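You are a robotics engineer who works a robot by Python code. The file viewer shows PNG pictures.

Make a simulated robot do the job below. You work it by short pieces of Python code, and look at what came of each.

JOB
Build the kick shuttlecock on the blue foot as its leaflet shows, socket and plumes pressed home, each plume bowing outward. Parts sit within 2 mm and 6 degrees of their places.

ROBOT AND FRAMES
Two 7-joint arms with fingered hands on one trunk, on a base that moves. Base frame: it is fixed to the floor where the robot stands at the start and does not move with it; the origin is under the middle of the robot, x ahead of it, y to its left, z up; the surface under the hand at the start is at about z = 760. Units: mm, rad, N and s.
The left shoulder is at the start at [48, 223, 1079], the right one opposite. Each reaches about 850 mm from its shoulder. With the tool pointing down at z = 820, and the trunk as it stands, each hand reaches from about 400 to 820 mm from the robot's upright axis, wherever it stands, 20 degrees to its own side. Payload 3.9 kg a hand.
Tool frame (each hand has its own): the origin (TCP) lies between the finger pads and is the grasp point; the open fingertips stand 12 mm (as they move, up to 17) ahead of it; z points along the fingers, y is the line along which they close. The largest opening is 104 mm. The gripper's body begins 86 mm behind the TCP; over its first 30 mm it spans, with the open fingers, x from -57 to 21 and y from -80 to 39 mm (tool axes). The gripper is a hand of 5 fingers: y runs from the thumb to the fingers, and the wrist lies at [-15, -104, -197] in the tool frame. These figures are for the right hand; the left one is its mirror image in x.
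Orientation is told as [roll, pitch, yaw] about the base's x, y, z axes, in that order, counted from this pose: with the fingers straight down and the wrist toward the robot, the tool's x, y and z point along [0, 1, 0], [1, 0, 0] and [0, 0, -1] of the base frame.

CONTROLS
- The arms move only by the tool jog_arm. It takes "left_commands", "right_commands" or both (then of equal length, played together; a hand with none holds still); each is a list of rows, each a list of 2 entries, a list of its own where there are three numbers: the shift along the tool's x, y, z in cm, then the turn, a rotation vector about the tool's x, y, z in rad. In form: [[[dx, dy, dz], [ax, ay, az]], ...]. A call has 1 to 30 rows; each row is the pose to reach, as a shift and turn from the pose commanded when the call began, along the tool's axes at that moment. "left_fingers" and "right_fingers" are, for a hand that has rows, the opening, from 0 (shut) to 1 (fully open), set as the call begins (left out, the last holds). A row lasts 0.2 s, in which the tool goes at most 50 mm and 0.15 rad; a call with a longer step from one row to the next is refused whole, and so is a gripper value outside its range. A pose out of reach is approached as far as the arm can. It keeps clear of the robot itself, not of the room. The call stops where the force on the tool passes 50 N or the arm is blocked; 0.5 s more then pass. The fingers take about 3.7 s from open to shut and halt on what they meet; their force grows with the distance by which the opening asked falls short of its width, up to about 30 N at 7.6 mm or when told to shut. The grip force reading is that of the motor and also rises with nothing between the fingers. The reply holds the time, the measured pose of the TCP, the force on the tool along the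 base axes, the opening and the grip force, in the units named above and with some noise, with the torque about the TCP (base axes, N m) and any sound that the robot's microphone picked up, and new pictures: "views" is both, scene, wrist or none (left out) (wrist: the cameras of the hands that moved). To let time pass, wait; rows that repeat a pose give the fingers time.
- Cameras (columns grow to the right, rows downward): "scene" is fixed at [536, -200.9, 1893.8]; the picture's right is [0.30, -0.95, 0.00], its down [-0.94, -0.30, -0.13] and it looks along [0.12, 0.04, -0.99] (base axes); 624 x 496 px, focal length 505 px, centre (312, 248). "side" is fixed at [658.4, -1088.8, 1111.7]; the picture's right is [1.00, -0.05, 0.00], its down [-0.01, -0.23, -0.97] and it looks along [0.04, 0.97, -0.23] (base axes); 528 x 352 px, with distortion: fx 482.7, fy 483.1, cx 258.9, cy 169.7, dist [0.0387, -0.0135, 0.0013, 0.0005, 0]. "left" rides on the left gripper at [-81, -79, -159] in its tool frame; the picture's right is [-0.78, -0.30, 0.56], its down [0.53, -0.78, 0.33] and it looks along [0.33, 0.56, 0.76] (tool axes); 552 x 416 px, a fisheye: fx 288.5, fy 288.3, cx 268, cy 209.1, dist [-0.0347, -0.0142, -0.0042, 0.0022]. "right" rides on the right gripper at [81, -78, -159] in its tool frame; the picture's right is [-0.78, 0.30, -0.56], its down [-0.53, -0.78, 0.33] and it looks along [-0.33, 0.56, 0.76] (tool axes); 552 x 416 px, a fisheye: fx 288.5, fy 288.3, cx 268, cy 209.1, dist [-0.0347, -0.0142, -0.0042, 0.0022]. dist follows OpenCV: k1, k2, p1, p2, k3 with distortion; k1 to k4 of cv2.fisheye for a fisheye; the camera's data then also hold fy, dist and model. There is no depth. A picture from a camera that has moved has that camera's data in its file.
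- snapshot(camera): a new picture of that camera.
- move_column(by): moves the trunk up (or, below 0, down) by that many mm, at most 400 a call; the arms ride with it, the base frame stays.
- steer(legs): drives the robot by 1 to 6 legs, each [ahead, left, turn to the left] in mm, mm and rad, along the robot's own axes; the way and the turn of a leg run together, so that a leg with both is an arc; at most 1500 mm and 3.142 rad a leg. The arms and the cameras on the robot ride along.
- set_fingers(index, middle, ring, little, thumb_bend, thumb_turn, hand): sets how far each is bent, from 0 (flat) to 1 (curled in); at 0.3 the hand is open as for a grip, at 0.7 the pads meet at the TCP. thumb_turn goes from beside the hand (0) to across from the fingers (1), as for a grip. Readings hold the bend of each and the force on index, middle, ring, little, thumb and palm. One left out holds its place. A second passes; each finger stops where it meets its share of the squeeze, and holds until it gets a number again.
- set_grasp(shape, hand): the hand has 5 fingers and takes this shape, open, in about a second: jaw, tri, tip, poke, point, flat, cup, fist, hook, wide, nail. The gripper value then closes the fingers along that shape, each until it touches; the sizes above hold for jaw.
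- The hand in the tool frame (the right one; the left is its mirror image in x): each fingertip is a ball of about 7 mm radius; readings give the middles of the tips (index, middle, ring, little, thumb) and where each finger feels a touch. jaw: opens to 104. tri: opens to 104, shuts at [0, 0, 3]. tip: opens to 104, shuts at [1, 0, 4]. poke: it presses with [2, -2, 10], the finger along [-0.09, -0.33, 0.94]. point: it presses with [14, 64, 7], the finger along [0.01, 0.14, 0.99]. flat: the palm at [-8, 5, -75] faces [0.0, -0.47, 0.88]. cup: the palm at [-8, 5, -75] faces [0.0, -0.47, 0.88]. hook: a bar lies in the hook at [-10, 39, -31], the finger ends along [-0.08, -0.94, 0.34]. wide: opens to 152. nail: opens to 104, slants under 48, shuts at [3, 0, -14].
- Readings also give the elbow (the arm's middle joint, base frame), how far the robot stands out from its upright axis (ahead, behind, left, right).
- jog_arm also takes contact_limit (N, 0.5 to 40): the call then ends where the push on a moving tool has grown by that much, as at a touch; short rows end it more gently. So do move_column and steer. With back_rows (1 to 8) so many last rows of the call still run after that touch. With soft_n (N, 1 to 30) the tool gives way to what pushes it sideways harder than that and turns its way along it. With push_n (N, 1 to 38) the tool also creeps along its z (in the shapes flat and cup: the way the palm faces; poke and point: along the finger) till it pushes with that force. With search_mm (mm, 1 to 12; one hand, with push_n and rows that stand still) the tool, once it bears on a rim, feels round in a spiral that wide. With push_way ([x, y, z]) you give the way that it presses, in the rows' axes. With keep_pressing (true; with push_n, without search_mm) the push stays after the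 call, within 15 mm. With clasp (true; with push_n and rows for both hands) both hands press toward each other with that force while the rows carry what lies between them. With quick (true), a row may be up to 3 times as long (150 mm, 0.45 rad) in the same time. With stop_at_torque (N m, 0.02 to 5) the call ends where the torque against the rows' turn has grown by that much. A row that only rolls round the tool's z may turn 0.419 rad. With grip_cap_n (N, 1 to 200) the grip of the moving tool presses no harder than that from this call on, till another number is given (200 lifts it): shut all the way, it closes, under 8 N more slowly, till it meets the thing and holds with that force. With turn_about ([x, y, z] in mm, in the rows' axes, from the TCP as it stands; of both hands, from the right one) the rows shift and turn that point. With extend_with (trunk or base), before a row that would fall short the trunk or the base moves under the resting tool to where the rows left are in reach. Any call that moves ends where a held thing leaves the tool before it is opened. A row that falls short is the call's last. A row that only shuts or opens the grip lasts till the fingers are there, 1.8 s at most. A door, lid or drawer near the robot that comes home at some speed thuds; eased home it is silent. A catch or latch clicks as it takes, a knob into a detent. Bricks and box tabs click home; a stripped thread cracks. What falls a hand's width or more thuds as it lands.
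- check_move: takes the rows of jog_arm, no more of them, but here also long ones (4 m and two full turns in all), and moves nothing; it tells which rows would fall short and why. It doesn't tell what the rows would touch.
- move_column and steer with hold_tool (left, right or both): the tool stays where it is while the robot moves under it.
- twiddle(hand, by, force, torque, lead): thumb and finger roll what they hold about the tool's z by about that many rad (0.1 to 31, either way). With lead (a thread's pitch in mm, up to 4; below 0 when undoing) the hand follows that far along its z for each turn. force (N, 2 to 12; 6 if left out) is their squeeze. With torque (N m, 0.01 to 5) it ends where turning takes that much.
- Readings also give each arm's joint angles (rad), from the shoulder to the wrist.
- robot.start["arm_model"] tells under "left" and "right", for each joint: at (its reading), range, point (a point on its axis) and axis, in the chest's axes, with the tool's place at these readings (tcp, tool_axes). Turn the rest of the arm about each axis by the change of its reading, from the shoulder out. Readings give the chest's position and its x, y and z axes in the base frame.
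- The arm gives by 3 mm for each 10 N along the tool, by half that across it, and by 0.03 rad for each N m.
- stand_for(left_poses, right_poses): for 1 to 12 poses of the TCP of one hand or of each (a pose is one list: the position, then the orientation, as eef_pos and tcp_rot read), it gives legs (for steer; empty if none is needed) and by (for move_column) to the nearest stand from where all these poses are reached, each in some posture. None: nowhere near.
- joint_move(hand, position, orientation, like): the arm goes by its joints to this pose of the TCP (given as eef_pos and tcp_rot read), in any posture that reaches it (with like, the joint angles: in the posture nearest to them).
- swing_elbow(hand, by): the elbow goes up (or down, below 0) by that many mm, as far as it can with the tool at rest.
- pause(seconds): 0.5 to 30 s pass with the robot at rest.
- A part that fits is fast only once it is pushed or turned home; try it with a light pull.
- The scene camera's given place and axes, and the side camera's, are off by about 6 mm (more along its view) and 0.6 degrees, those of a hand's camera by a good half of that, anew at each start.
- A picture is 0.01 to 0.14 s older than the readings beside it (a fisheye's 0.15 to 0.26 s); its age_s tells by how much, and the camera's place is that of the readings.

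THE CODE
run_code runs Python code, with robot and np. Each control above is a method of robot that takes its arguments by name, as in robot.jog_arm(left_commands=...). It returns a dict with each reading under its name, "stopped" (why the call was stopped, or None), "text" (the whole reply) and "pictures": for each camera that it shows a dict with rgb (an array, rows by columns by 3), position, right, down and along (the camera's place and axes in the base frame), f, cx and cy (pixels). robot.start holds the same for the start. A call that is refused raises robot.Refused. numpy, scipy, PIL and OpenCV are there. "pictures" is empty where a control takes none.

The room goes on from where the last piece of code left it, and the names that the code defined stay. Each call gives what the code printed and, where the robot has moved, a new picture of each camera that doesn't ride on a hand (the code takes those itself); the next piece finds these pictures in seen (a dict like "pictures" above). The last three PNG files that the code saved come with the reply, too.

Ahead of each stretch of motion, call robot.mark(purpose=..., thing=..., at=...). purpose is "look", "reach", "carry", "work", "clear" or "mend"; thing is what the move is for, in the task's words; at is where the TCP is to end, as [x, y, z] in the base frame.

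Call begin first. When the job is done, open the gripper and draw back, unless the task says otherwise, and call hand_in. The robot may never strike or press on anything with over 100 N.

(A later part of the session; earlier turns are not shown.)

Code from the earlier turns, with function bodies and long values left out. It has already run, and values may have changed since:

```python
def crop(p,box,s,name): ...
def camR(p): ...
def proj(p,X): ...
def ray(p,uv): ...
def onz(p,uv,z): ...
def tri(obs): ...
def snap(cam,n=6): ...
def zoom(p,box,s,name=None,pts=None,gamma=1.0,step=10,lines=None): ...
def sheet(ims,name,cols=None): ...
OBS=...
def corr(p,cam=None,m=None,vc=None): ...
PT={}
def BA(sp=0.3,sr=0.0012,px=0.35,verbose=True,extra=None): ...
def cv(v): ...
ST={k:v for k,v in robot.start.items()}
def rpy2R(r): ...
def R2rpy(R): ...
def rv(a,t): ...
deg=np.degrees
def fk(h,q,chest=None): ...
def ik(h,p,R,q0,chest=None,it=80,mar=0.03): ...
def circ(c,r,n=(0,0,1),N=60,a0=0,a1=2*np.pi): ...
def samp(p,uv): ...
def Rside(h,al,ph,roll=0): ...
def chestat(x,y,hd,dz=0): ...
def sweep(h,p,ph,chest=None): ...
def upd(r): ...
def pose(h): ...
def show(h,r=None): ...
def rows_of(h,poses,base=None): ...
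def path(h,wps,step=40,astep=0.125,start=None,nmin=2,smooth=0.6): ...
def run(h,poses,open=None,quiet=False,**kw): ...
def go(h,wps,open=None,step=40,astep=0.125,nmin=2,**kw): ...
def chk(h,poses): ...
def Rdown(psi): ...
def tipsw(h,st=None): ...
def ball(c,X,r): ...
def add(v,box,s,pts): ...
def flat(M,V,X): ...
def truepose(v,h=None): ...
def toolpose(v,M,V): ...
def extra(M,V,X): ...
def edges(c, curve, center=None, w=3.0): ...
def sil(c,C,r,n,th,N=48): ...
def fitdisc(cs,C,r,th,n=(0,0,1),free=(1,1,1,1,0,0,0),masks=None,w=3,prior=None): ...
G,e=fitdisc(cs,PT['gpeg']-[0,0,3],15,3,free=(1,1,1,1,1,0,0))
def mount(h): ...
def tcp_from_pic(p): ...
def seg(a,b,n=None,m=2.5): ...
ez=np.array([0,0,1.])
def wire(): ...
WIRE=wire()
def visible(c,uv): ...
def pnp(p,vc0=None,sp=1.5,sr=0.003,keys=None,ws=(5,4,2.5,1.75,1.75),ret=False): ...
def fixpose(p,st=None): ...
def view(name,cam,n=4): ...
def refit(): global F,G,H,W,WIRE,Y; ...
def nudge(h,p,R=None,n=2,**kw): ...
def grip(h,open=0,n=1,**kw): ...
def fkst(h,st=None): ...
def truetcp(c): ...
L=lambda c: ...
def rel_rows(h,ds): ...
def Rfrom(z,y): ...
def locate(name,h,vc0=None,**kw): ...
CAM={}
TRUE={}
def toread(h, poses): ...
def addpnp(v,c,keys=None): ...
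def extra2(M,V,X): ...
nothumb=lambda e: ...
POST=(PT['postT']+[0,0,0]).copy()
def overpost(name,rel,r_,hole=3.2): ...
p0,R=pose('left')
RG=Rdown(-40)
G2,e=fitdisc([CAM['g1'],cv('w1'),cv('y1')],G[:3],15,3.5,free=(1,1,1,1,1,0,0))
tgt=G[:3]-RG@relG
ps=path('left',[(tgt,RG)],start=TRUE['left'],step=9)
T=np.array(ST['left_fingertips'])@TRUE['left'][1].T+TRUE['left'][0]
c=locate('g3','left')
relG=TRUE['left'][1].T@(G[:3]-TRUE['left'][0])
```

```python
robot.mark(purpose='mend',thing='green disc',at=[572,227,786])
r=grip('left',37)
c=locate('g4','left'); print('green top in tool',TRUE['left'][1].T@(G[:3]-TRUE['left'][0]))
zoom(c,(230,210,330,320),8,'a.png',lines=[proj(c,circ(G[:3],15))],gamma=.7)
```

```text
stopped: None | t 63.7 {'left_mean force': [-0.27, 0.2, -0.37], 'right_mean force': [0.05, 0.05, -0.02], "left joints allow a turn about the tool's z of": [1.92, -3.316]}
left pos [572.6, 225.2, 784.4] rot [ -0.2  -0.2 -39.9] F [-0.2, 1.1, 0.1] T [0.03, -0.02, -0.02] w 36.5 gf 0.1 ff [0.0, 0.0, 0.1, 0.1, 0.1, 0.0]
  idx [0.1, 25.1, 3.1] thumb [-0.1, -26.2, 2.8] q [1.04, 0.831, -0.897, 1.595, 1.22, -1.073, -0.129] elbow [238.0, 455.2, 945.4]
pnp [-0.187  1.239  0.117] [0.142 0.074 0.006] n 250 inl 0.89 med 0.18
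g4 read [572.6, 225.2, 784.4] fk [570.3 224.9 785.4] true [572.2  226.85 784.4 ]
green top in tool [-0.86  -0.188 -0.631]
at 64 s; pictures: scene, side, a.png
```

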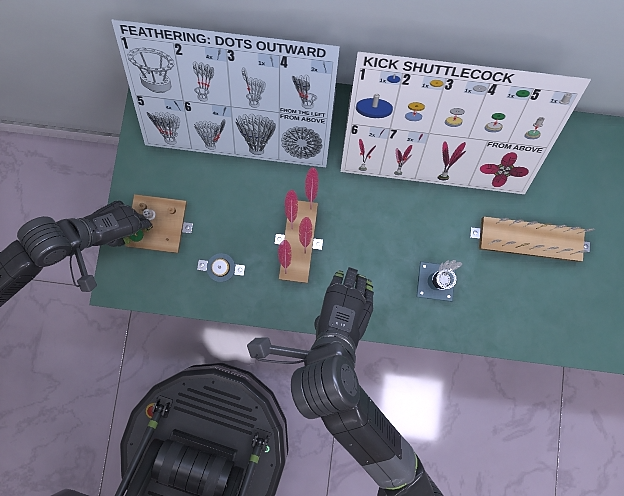

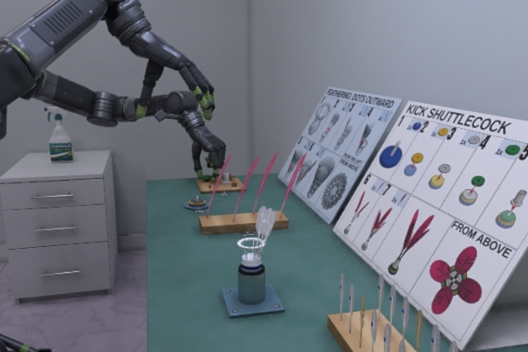

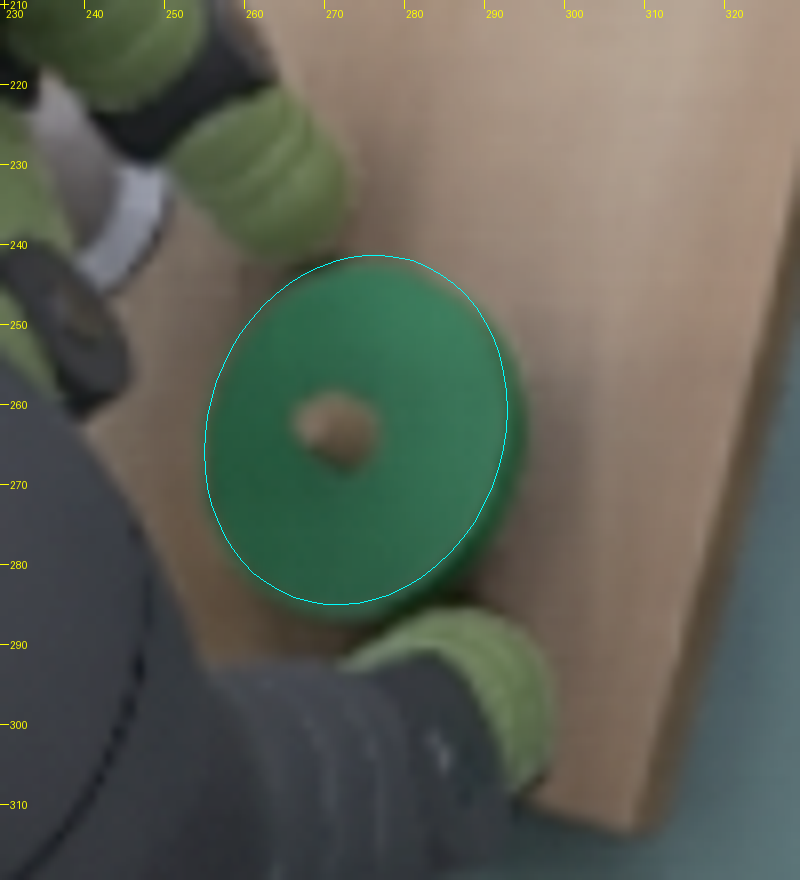

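```python
G,e=fitdisc([CAM['g4']],G[:3],14.9,3,free=(1,1,0,0,1,0,0),masks=[lambda e:~((e[:,1]>283)&(e[:,0]>272))]); print(G,e); WIRE.pop('green')
r=upd(robot.set_grasp(shape='nail',hand='left'))
relG=np.array([-2.2,0.4,-8.7]); tgt=G[:3]-RG@relG; tp,tR=TRUE['left']
robot.mark(purpose='mend',thing='green disc',at=list(map(float,tgt)))
ps=[(tp+(tgt-tp)*t,RG) for t in(0,0,0,0.05,0.1,0.2,0.35,0.55,0.75,0.9,1,1)]
r=run('left',toread('left',ps),open=37)
c=locate('g5','left'); print('green top in tool',TRUE['left'][1].T@(G[:3]-TRUE['left'][0]))
s=view('s','side'); u,v=proj(corr(s),G[:3])[0]
sheet([zoom(c,(220,205,320,320),7,lines=[proj(c,circ(G[:3],15))],gamma=.7),zoom(s,(u-25,v-25,u+25,v+25),14,gamma=.7)],'a.png')
```

```text
[571.417 226.851 785.036  14.9     0.993   0.      0.   ] 0.6150297019603223
stopped: None | t 67.1 {"left joints allow a turn about the tool's z of": [1.92, -3.316]}
left pos [572.2, 227.2, 775.4] rot [  0.3  -0.2 -39.9] F [-0.4, 0.4, -0.6] T [-0.01, -0.01, 0.01] w 37.4 gf 0.0 ff [0.1, 0.1, 0.0, 0.0, 0.0, 0.1]
  idx [-1.2, 26.2, -14.6] thumb [-0.6, -26.5, -15.7] q [1.025, 0.833, -0.899, 1.592, 1.21, -1.052, -0.136] elbow [237.5, 456.0, 942.3]
pnp [0.72  1.311 2.073] [-0.012 -0.015  0.077] n 235 inl 0.9 med 0.19
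g5 read [572.2, 227.2, 775.4] fk [570.6 226.8 778.1] true [572.94 228.63 777.5 ]
green top in tool [-2.304 -0.001 -7.549]
at 67 s; pictures: scene, side, a.png
```

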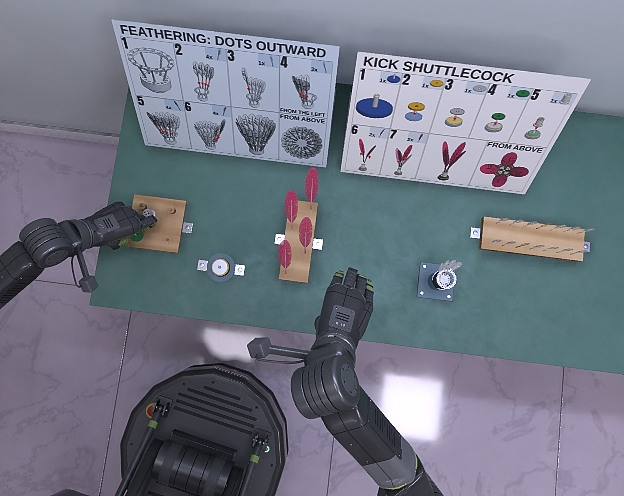

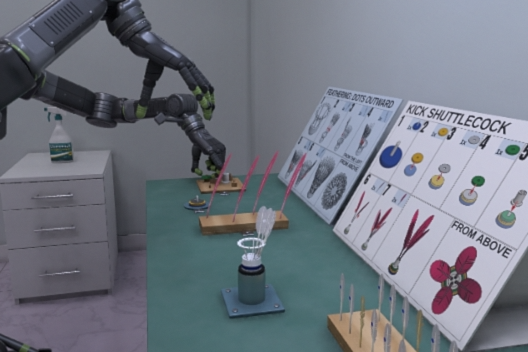

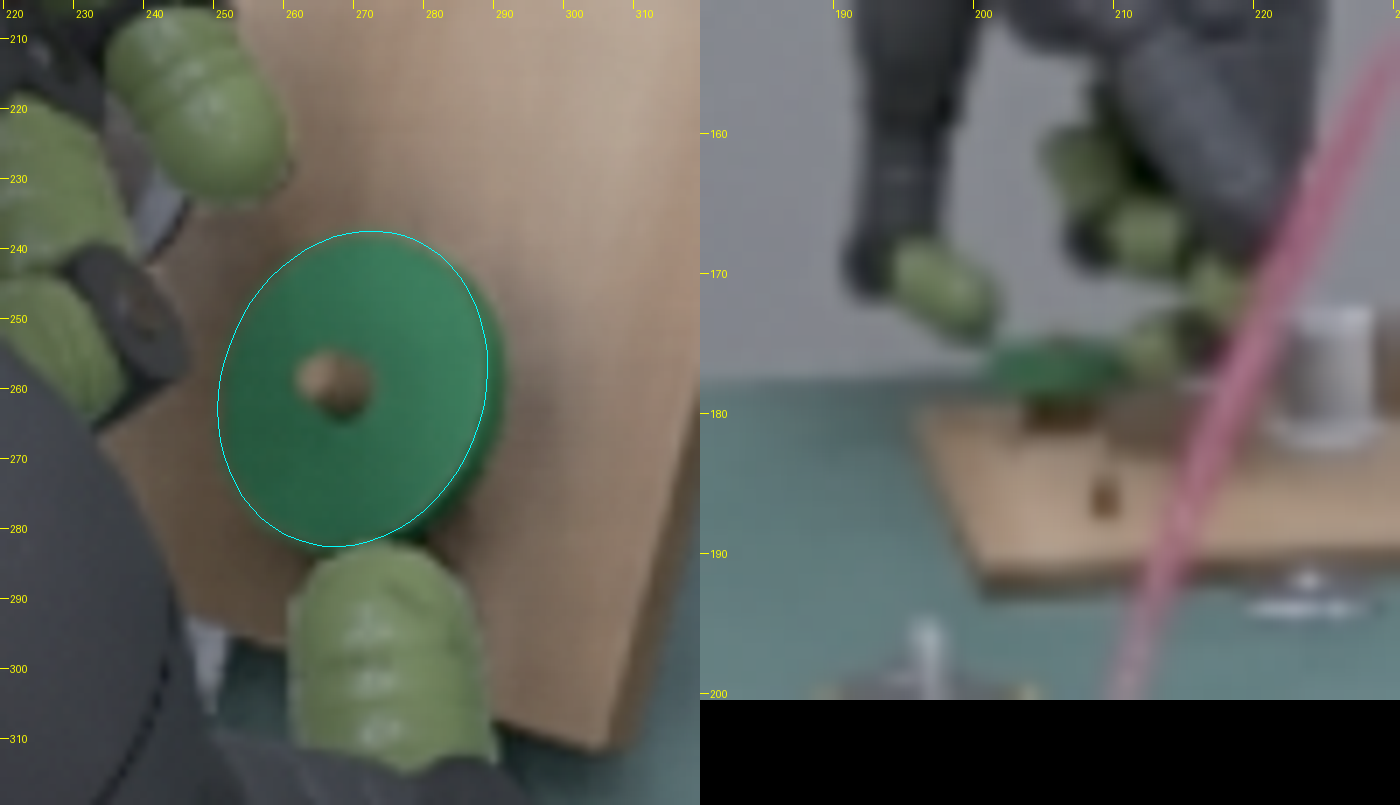

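```python
r=upd(robot.jog_arm(left_commands=[[[0,-0.02,0.21],[0,0,0]]]*2))
c=locate('g6','left'); relG=TRUE['left'][1].T@(G[:3]-TRUE['left'][0]); print('green top in tool',relG)
if -11.2<relG[2]<-9.0:
    r=grip('left',0,grip_cap_n=5)
    c=locate('g7','left'); relG=TRUE['left'][1].T@(G[:3]-TRUE['left'][0]); print('green top in tool',relG)
s=view('s','side'); u,v=proj(corr(s),G[:3])[0]
sheet([zoom(c,(220,205,320,320),7,lines=[proj(c,circ(G[:3],15))],gamma=.7),zoom(s,(u-25,v-25,u+25,v+25),14,gamma=.7)],'a.png')
```

```text
pnp [0.519 1.419 2.336] [-0.01  -0.007  0.066] n 230 inl 0.9 med 0.19
g6 read [572.4, 227.1, 773.4] fk [571.6 226.5 776.1] true [572.92 228.62 775.75]
green top in tool [-2.278  0.017 -9.3  ]
stopped: None | t 69.0 {'left_mean force': [0.02, 0.19, 0.44], 'left_touch': [[0.9, 14.1, -9.1], None, None, None, [0.8, -15.4, -7.7]], 'right_mean force': [0.19, -0.24, 0.17], "left joints allow a turn about the tool's z of": [1.92, -3.316]}
left pos [573.2, 228.0, 774.8] rot [  0.3  -0.2 -39.9] F [-0.6, 0.9, 0.4] T [-0.02, -0.02, 0.01] w 23.4 gf 5.1 ff [7.5, 0.0, 0.0, 0.0, 7.2, 0.0]
  idx [-2.4, 18.9, -13.2] thumb [-1.7, -21.2, -14.9] q [1.023, 0.829, -0.899, 1.585, 1.21, -1.051, -0.141] elbow [234.6, 451.7, 939.7]
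pnp [-0.305  0.244  0.134] [0.007 0.023 0.052] n 229 inl 0.89 med 0.17
g7 read [573.2, 228.0, 774.8] fk [571.  226.7 776. ] true [572.82 228.37 774.89]
green top in tool [ -2.013  -0.068 -10.155]
at 69 s; pictures: scene, side, a.png
```

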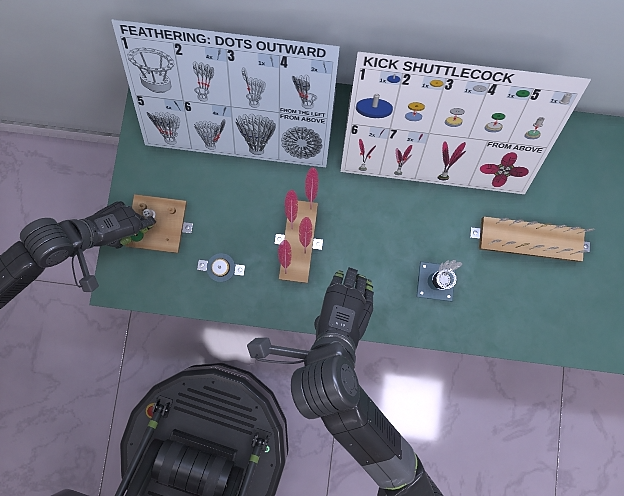

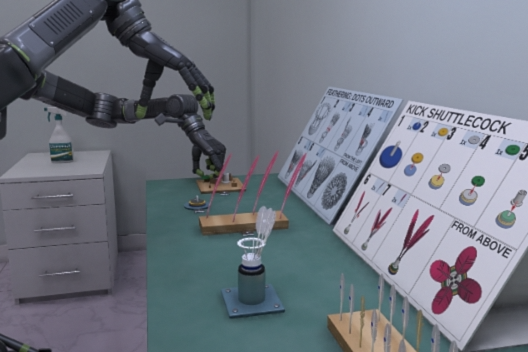

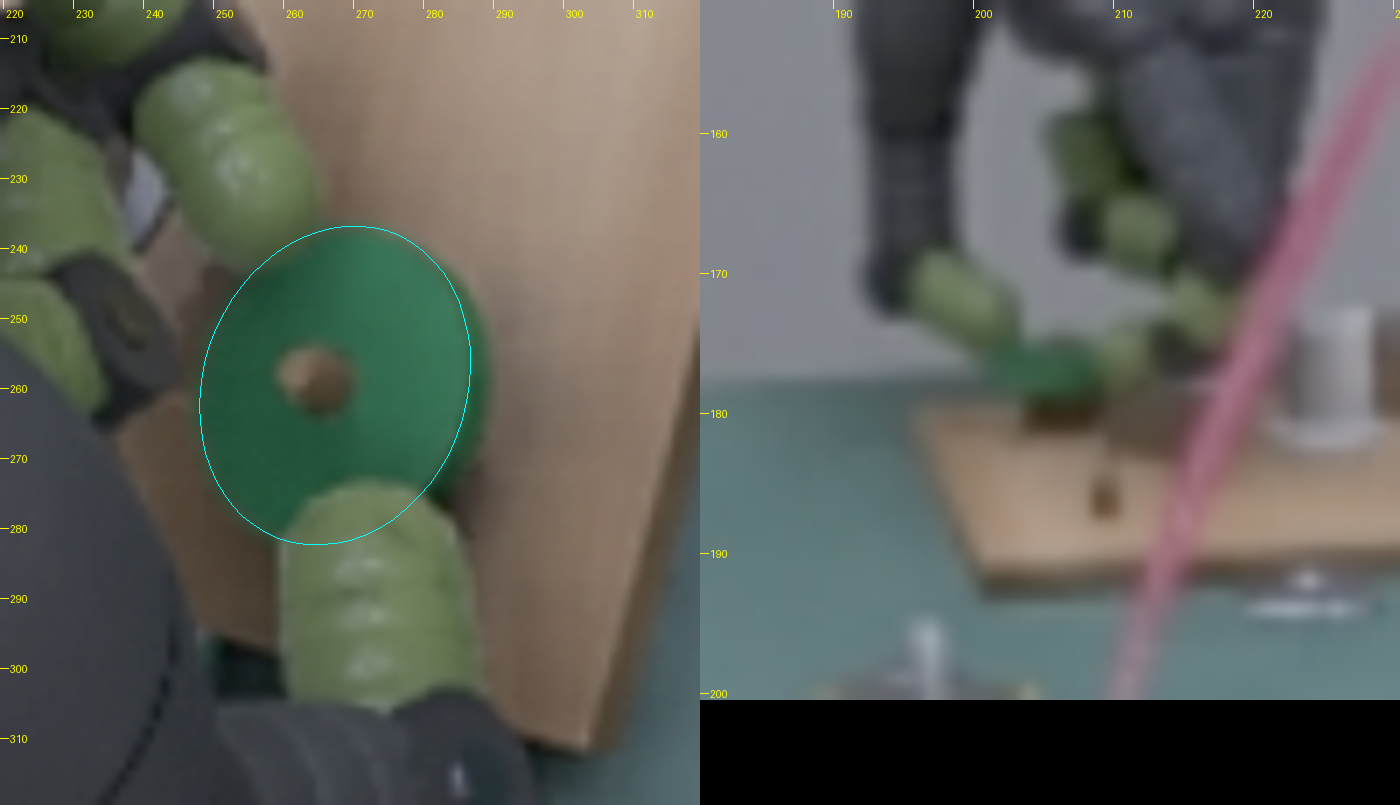

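```python
RG2=Rdown(-30); tgt=POST+[0,0,7]-RG2@relG; tp,tR=TRUE['left']
robot.mark(purpose='carry',thing='green disc',at=[float(tgt[0]),float(tgt[1]),767])
ps=[(tp+[0,0,z],tR) for z in(3,8,16)]+path('left',[(tp+[0,-8,32],tR),(tgt+[0,16,18],RG2),(tgt,RG2)],start=(tp+[0,0,16],tR),step=28)
r=run('left',toread('left',ps+[ps[-1]]*2))
D=overpost('g8',relG,15)
```

```text
stopped: None | t 72.9 {'left_mean force': [0.27, 0.14, -0.33], 'left_touch': [[2.2, 12.8, -8.3], None, None, None, [0.8, -15.4, -7.2]], 'right_mean force': [-0.06, -0.03, 0.15], "left joints allow a turn about the tool's z of": [1.92, -2.618]}
left pos [560.1, 29.3, 782.2] rot [  0.1   0.2 -30.7] F [-0.4, 0.6, 0.0] T [-0.03, 0.0, 0.01] w 23.0 gf 4.9 ff [6.0, 0.1, 0.0, 0.1, 5.8, 0.0]
  idx [-1.8, 18.2, -13.0] thumb [-1.9, -20.6, -13.3] q [1.108, 0.414, -1.054, 1.651, 0.73, -1.255, 0.499] elbow [307.6, 339.4, 914.8]
pnp [ 0.296 -0.152 -0.054] [-0.032 -0.049  0.055] n 254 inl 0.9 med 0.14
g8 read [560.1, 29.3, 782.2] fk [559.7  29.7 785.4] true [560.5   29.16 782.22]
part [559.427  27.435 792.371] offset to post [ 1.663  1.153 -4.734]
pnp [-1.115 -0.158 -0.91 ] [-0.141  0.097 -0.032] n 305 inl 0.83 med 0.13
at 73 s; pictures: scene, side, a.png
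```

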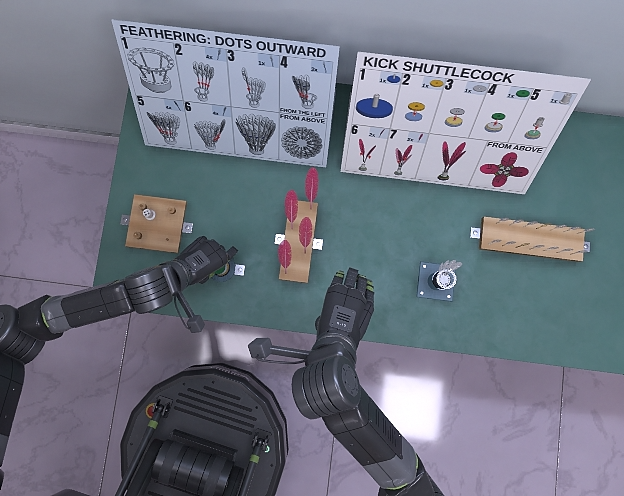

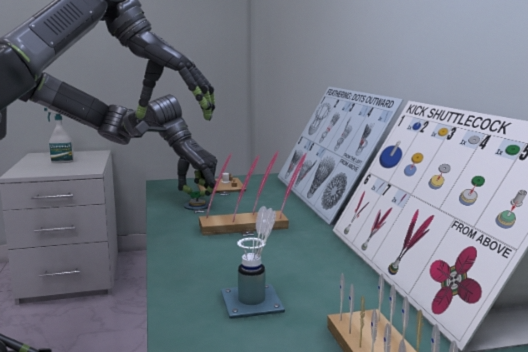

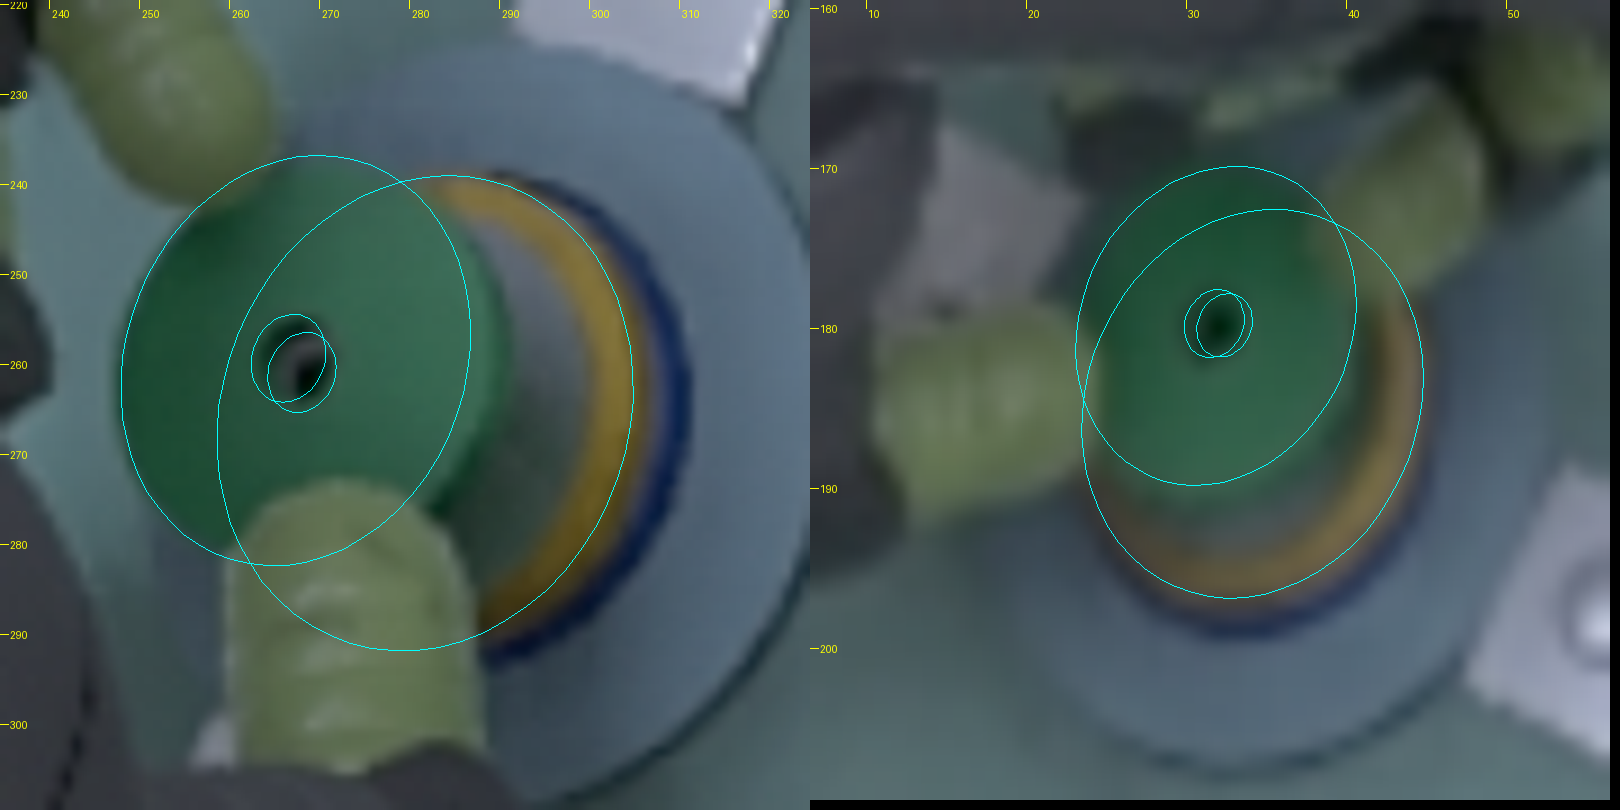

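```python
c=CAM['g8']; cr=CAM['g8r']; tp,tR=TRUE['left']
Dm,e=tri([(c,np.array([267.2,259.6])),(cr,np.array([31.9,180.1]))]); print(Dm,e)
m1=lambda e:~((e[:,1]>271)&(e[:,0]>258)&(e[:,0]<284))&~((e[:,1]<246)&(e[:,0]<267))
m2=lambda e:~((e[:,0]<26))&~((e[:,1]<180)&(e[:,0]>36))
for th in(3,4):
    g,e=fitdisc([c,cr],Dm,15,th,n=ez-0.2*tR[:,0],free=(1,1,1,0,0,1,1),masks=[m1,m2],prior=lambda z:(z[:3]-Dm)*2); n=np.array([g[5],g[6],1]); n/=np.linalg.norm(n); print(g,e,tR.T@n)
s=view('s','side',8); u,v=proj(corr(s),Dm)[0]
sheet([zoom(c,(235,220,325,310),8,lines=[proj(c,circ(g[:3],15,n)),proj(c,circ(g[:3],3.3,n))],gamma=.7),zoom(s,(u-20,v-20,u+20,v+20),18,gamma=.7,pts=proj(corr(s),circ(g[:3],15,n,N=20)))],'a.png')
```

```text
[559.413  27.394 791.447] [array([ 0.17, -0.06]), array([-0.02, -0.08])]
[560.238  26.757 791.47   15.      3.      0.006  -0.186] 0.6849407330228412 [-0.153  0.097 -0.984]
[560.648  26.677 791.503  15.      4.      0.037  -0.17 ] 0.6823102217022661 [-0.124  0.115 -0.986]
at 73 s; pictures: a.png
```

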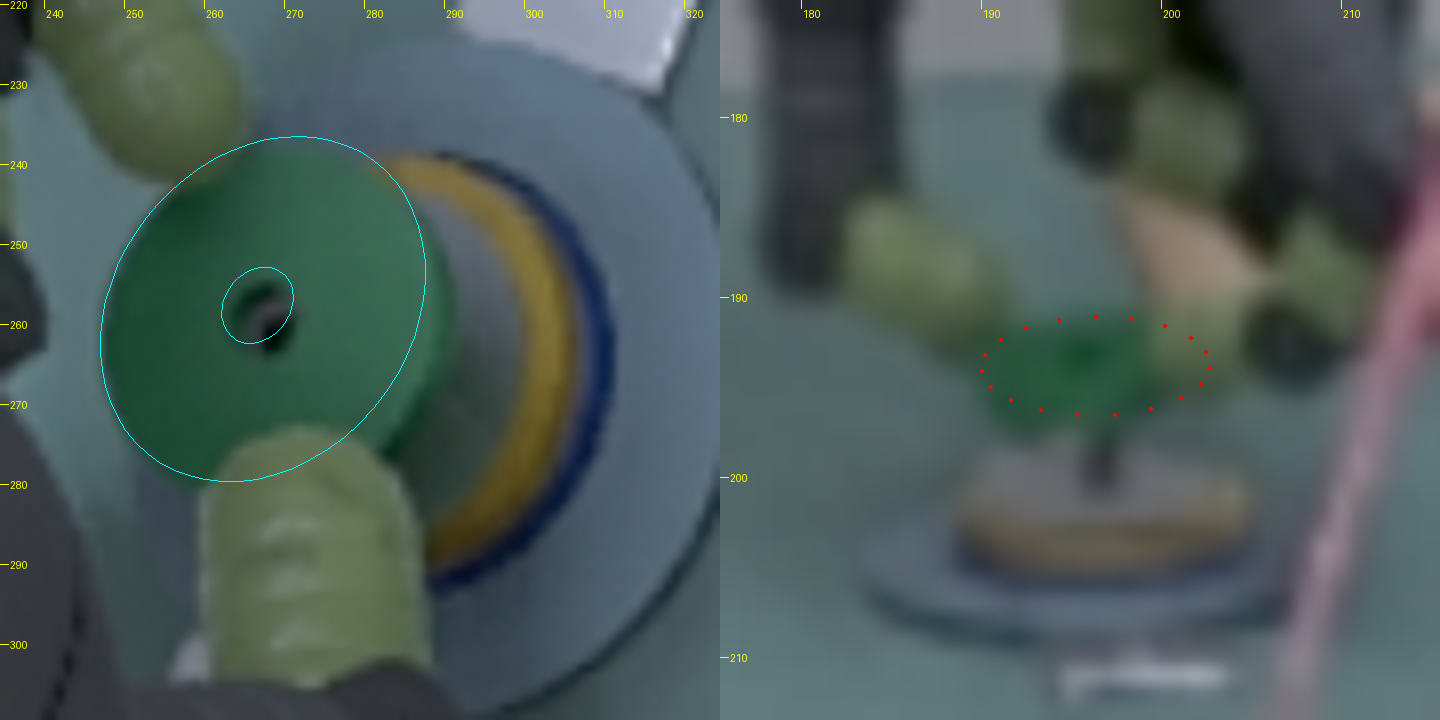

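```python
n=tR@np.array([-0.16,0.02,-0.987]); mid=Dm-1.7*n; relm=tR.T@(mid-tp)
ax=np.cross(n,ez); Rn=rv(ax,np.arcsin(np.linalg.norm(ax)))@tR
def at(z,R): return (np.array([POST[0],POST[1],z])-R@relm,R)
Rh=rv(ax,.5*np.arcsin(np.linalg.norm(ax)))@tR
r=run('left',toread('left',[at(792,Rh),at(792,Rn),at(791.5,Rn),at(791.5,Rn)]))
D=overpost('g9',tR.T@(Dm-tp),15)
```

```text
stopped: None | t 73.8 {'left_touch': [[2.0, 13.1, -7.8], None, None, None, [2.8, -15.0, -6.9]], "left joints allow a turn about the tool's z of": [1.745, -2.618]}
left pos [561.2, 28.7, 783.8] rot [ -9.4  -1.  -30.3] F [0.4, 0.0, 0.8] T [0.01, 0.02, 0.01] w 23.0 gf 4.8 ff [6.1, 0.0, 0.1, 0.0, 5.8, 0.0]
  idx [-1.8, 18.2, -13.0] thumb [-1.9, -20.6, -13.3] q [1.075, 0.454, -0.995, 1.621, 0.874, -1.152, 0.466] elbow [298.2, 353.6, 912.0]
pnp [ 0.367  0.992 -0.047] [ 0.196 -0.235  0.103] n 231 inl 0.92 med 0.14
g9 read [561.2, 28.7, 783.8] fk [560.7  29.8 786.9] true [562.25  30.44 784.17]
part [561.748  30.071 793.607] offset to post [-0.659 -1.483 -5.97 ]
pnp [-1.127  0.003 -0.622] [-0.06   0.09  -0.028] n 294 inl 0.85 med 0.14
at 74 s; pictures: scene, side, a.png
```

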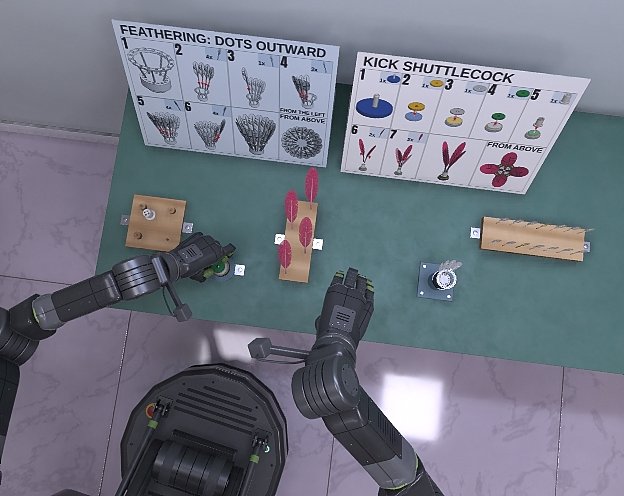

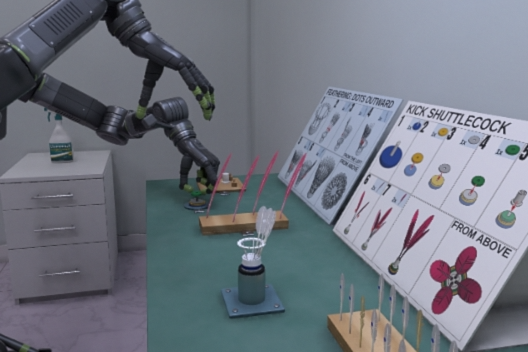

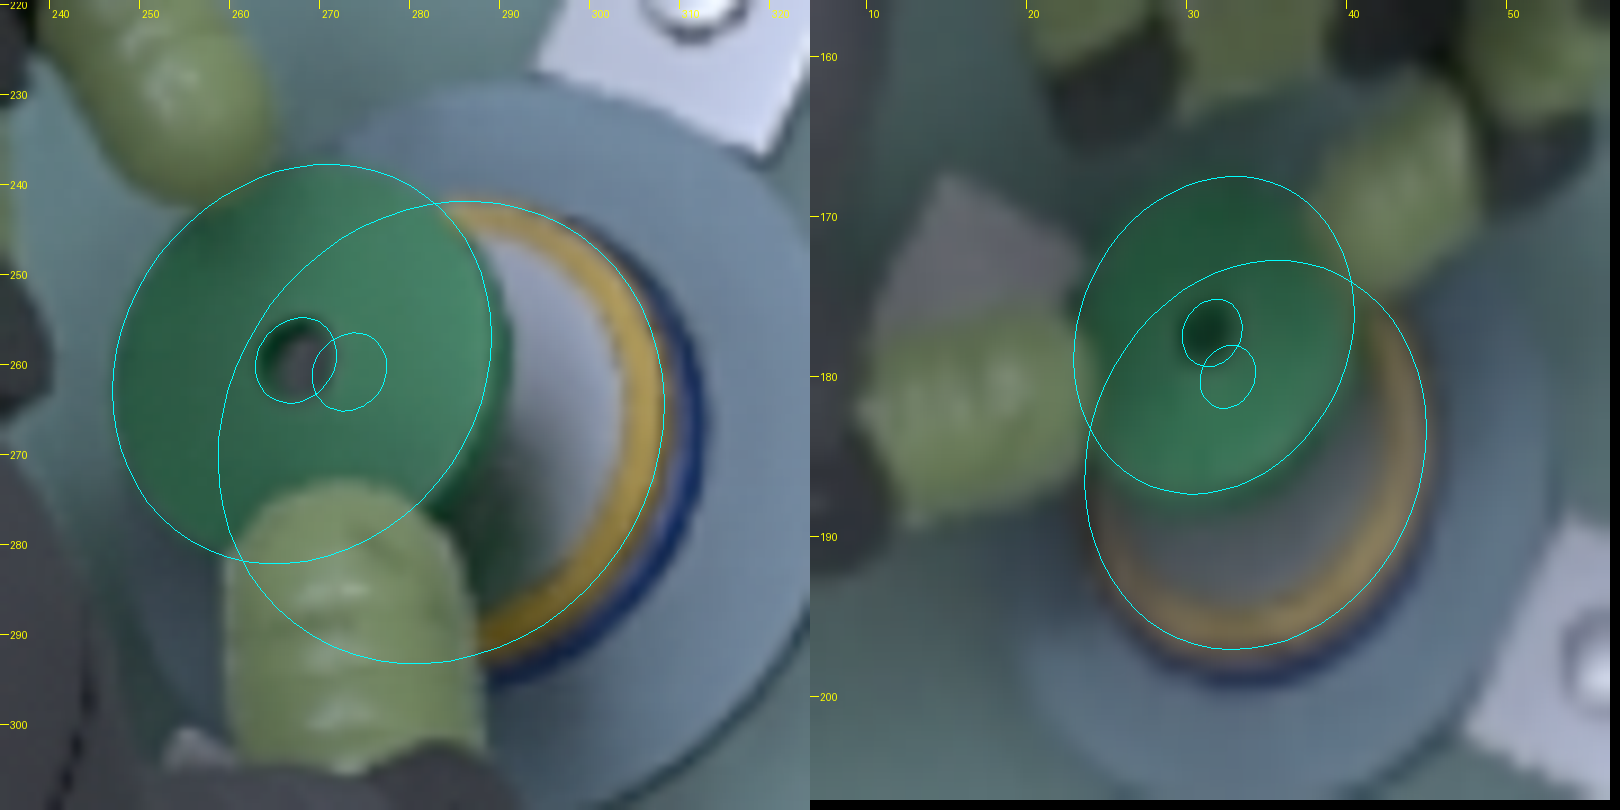

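```python
print(proj(CAM['w15'],POST),onz(CAM['w15'],(269.4,259.6),773.0))
d=POST-D; d[2]=0; d*=0.9
r=run('left',rel_rows('left',[d+[0,0,-z] for z in(0.6,1.4,2.4,3.4,4.6,6,8,10.5,13,15,16.3,17)]),contact_limit=2.5)
c=locate('g10','left'); s=view('s','side'); u,v=proj(corr(s),POST)[0]
sheet([zoom(c,(235,220,325,310),8,gamma=.7),zoom(s,(u-25,v-25,u+25,v+25),14,gamma=.7)],'a.png')
```

```text
[[255.935 254.376]] [560.784  28.772 773.   ]
stopped: None | t 76.6 {'left_touch': [[1.4, 13.0, -7.6], None, None, None, [0.5, -15.2, -7.3]], "left joints allow a turn about the tool's z of": [1.745, -2.618]}
left pos [562.3, 28.8, 767.9] rot [ -9.4  -1.  -30.2] F [-0.4, 0.4, 1.1] T [0.0, 0.02, 0.01] w 23.2 gf 5.2 ff [6.5, 0.0, 0.1, 0.0, 6.4, 0.0]
  idx [-1.8, 18.2, -13.0] thumb [-1.9, -20.6, -13.3] q [1.051, 0.447, -1.004, 1.599, 0.855, -1.121, 0.456] elbow [296.3, 349.9, 901.8]
pnp [0.513 0.44  0.238] [-0.064 -0.096  0.006] n 209 inl 0.94 med 0.1
g10 read [562.3, 28.8, 767.9] fk [561.1  28.7 770.6] true [563.09  29.06 768.29]
at 77 s; pictures: scene, side, a.png
```

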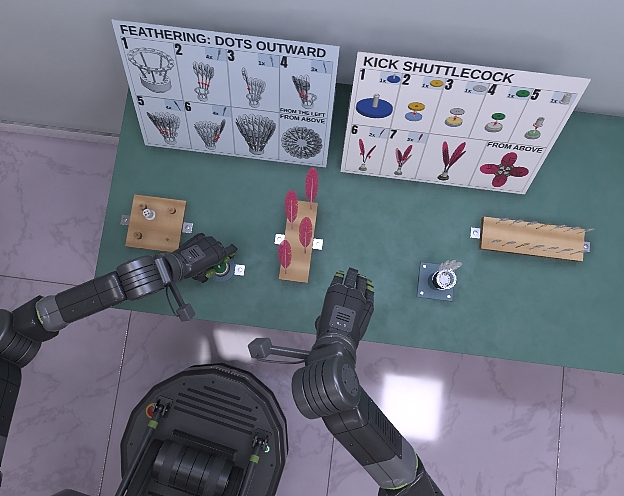

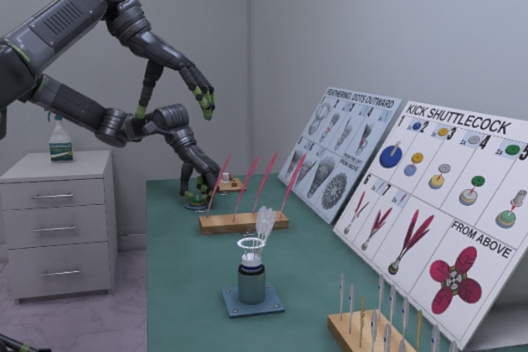

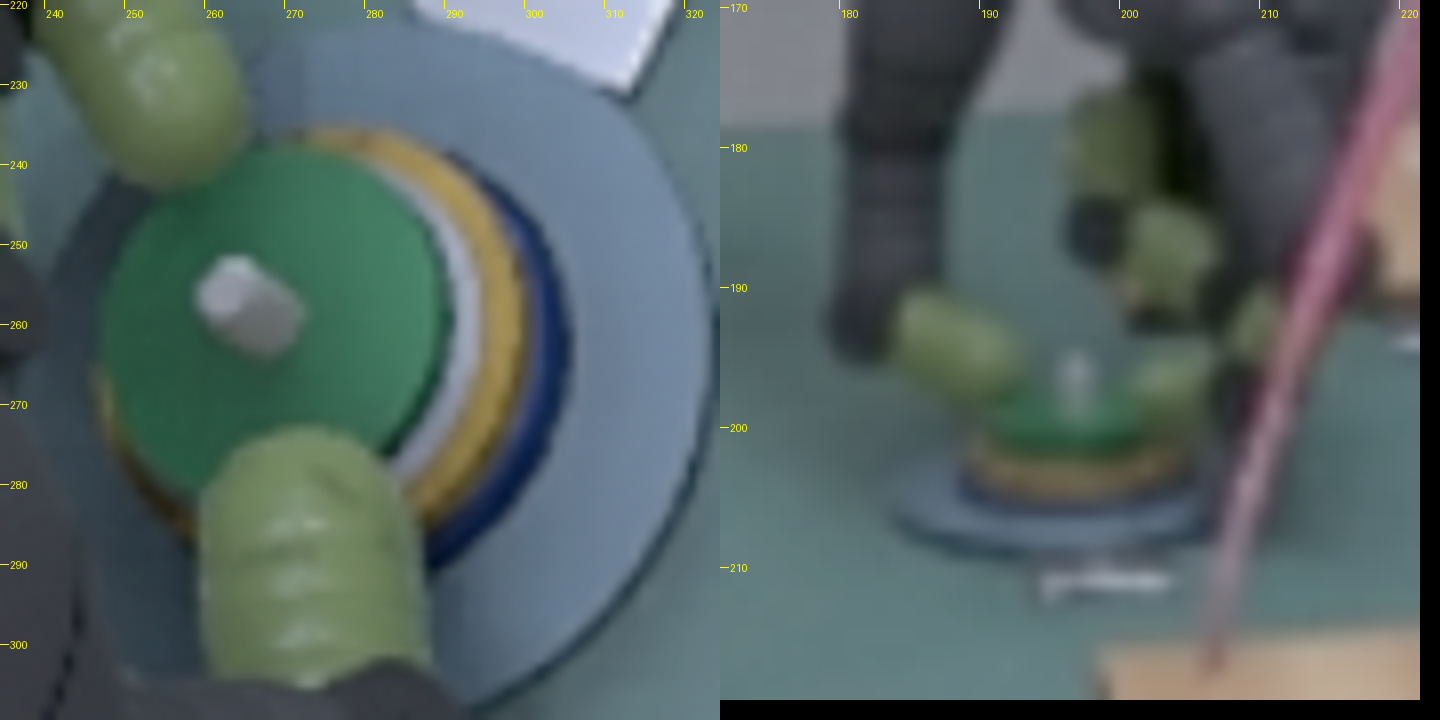

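```python
robot.mark(purpose='clear',thing='green disc',at=[568,48,825])
r=grip('left',39,grip_cap_n=15)
p0,R=pose('left'); RS=Rdown(-33); SK=PT['sockT'].copy()
r=run('left',[(p0+[0,0,5],R)]+path('left',[(p0+[0,0,34],R),(p0+[6,20,58],RS)],start=(p0+[0,0,5],R),step=25),quiet=True)
robot.mark(purpose='reach',thing='socket',at=[float(SK[0]),float(SK[1]),789])
r=upd(robot.set_grasp(shape='tri',hand='left'))
ps=path('left',[(SK+[-5,-15,36],RS),(SK+[0,0,20],RS)],step=22)
r=run('left',ps+[ps[-1]]*2,open=34); print(ST['left_fingertips'])
c=locate('s1','left'); print('socket top in tool',TRUE['left'][1].T@(SK-TRUE['left'][0]))
u,v=proj(c,POST)[0]
sheet([zoom(c,(240,215,330,315),9,lines=[proj(c,circ(SK,9)),proj(c,circ([SK[0],SK[1],770.2],12))],gamma=.8),zoom(c,(u-35,v-25,u+45,v+55),9)],'a.png')
```

```text
stopped: None | t 78.1 {'left_mean force': [-0.23, 0.07, 0.28], 'right_mean force': [-0.1, 0.09, 0.0], "left joints allow a turn about the tool's z of": [1.745, -2.618]}
left pos [562.2, 28.6, 767.5] rot [ -9.4  -1.  -30.2] F [0.9, 0.2, 0.2] T [-0.01, -0.01, 0.0] w 38.6 gf 0.0 ff [0.0, 0.0, 0.0, 0.0, 0.1, 0.0]
  idx [-1.2, 26.9, -14.8] thumb [-1.5, -28.4, -15.6] q [1.051, 0.447, -1.004, 1.597, 0.855, -1.121, 0.456] elbow [294.6, 349.3, 904.9]
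stopped: None | t 83.9 {'left_mean force': [-0.07, -0.08, -0.22], 'right_mean force': [0.0, 0.04, 0.23], "left joints allow a turn about the tool's z of": [1.222, -2.618]}
left pos [624.0, 217.4, 815.2] rot [ -0.2  -0.2 -33. ] F [0.7, 0.3, 0.3] T [-0.01, -0.02, -0.02] w 34.5 gf 0.1 ff [0.0, 0.0, 0.1, 0.0, 0.1, 0.0]
  idx [-8.2, 24.0, 4.1] thumb [0.3, -24.8, 3.2] q [1.164, 0.703, -0.894, 1.426, 1.148, -1.141, -0.045] elbow [277.8, 428.4, 955.1]
[[-8.2, 24.0, 4.1], [8.4, 24.2, 4.3], [25.2, -7.1, -55.0], [36.9, -7.8, -62.8], [0.3, -24.8, 3.2]]
pnp [0.393 1.367 0.748] [-0.019  0.007  0.02 ] n 298 inl 0.96 med 0.18
s1 read [624.0, 217.4, 815.2] fk [622.5 216.9 816.5] true [624.36 218.75 815.93]
socket top in tool [-0.648  0.252 20.444]
at 84 s; pictures: scene, side, a.png
```

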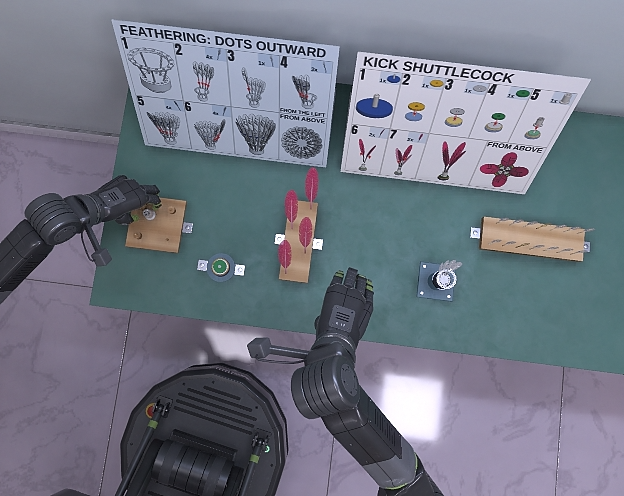

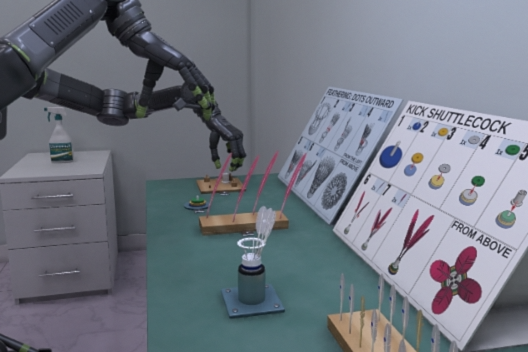

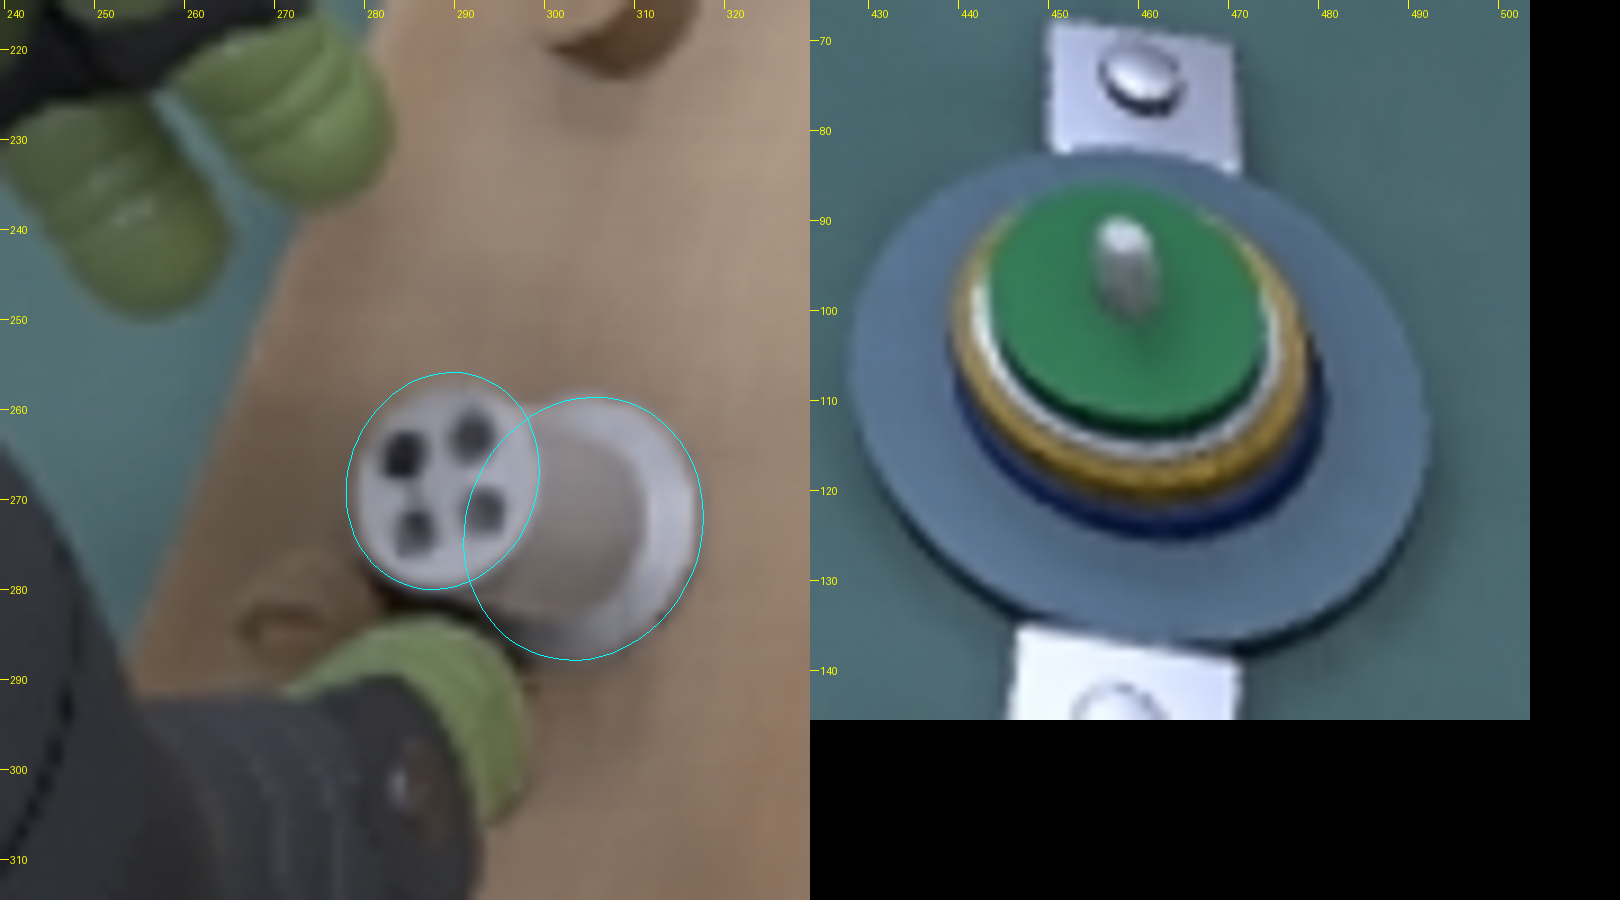

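```python
def blob(c,uv,r=3.5):
    g=c['f32'].mean(-1); uv=np.array(uv,float)
    for _ in range(4):
        u0,v0=np.round(uv).astype(int); yy,xx=np.mgrid[v0-7:v0+8,u0-7:u0+8]; m=np.hypot(xx-uv[0],yy-uv[1])<r; a=g[yy,xx]
        hi=np.percentile(a[m],90); lo=a[m].min(); w=np.clip((hi-a)/(hi-lo),0.2,0.7)-0.2; w=w*m; uv=np.array([(w*xx).sum(),(w*yy).sum()])/w.sum()
    return uv
def holes(c,uvs,z,r=3.5):
    Hs=np.array([onz(c,blob(c,uv,r),z) for uv in uvs]); ce=Hs.mean(0); d=Hs-ce; a=np.arctan2(d[:,1],d[:,0])
    yaw=deg(np.angle(np.exp(4j*a).mean())/4); print('centre',ce,'r',np.hypot(d[:,0],d[:,1]),'ang',deg(a),'yaw',round(yaw,2)); return ce,yaw
c=CAM['s1']; uvs=[(X/9+239.5,Y_/9+214.5) for X,Y_ in[(403,454),(472,437),(484,511),(413,530)]]
ce,yawS=holes(c,uvs,SK[2])
fl,e=fitdisc([c],[SK[0],SK[1],770.2],11.5,0,free=(1,1,0,1,0,0,0),masks=[lambda e:(e[:,0]>299)],w=2); print('flange',fl,e)
uvc=np.mean([blob(c,uv) for uv in uvs],0); SK,e=tri([(c,uvc)]+[(cv(v),np.array(uv)) for v,uv in OBS['sockT'].items()]); print(SK,e)
gt,e=fitdisc([c],[POST[0],POST[1],776.5],15,0,free=(0,0,1,1,0,0,0),w=1.5); print('green top',gt,e)
relS=np.array([-0.6,0.8,-8.0]); tgt=SK-RS@relS
ps=path('left',[(tgt,RS)],start=TRUE['left'],step=10)
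r=run('left',toread('left',ps+[ps[-1]]),open=28)
c=locate('s2','left'); print('socket top in tool',TRUE['left'][1].T@(SK-TRUE['left'][0]))
zoom(c,(230,210,330,320),8,'a.png',lines=[proj(c,circ(SK,8))],gamma=.7)
```

```text
centre [623.859 218.058 795.485] r [4.654 4.434 4.548 4.44 ] ang [ -1.011 -92.012 179.07   89.35 ] yaw -1.15
flange [625.048 218.346 770.2    11.951   0.      0.      0.   ] 0.11363165391608587
[624.249 218.075 795.331] [array([-0.31, -0.2 ]), array([-0.08,  0.11]), array([ 0.11, -0.06]), array([-0.13,  0.03])]
green top [561.09   28.588 775.513  15.901   0.      0.      0.   ] 0.8947399353177322
stopped: None | t 85.3 {"left joints allow a turn about the tool's z of": [1.222, -2.618]}
left pos [623.5, 219.3, 787.2] rot [  0.1   0.2 -33.1] F [-0.4, 0.5, 0.8] T [-0.03, 0.03, 0.0] w 28.1 gf 0.1 ff [0.0, 0.0, 0.0, 0.0, 0.0, 0.0]
  idx [-7.7, 21.0, 3.8] thumb [-0.3, -21.7, 2.3] q [1.121, 0.695, -0.904, 1.405, 1.126, -1.096, -0.063] elbow [274.0, 417.9, 943.7]
pnp [-0.068 -0.31   2.553] [-0.115  0.009  0.083] n 230 inl 0.93 med 0.21
s2 read [623.5, 219.3, 787.2] fk [621.5 218.1 788.3] true [623.37 218.83 789.68]
socket top in tool [-0.15   1.131 -5.652]
at 85 s; pictures: scene, side, a.png
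```

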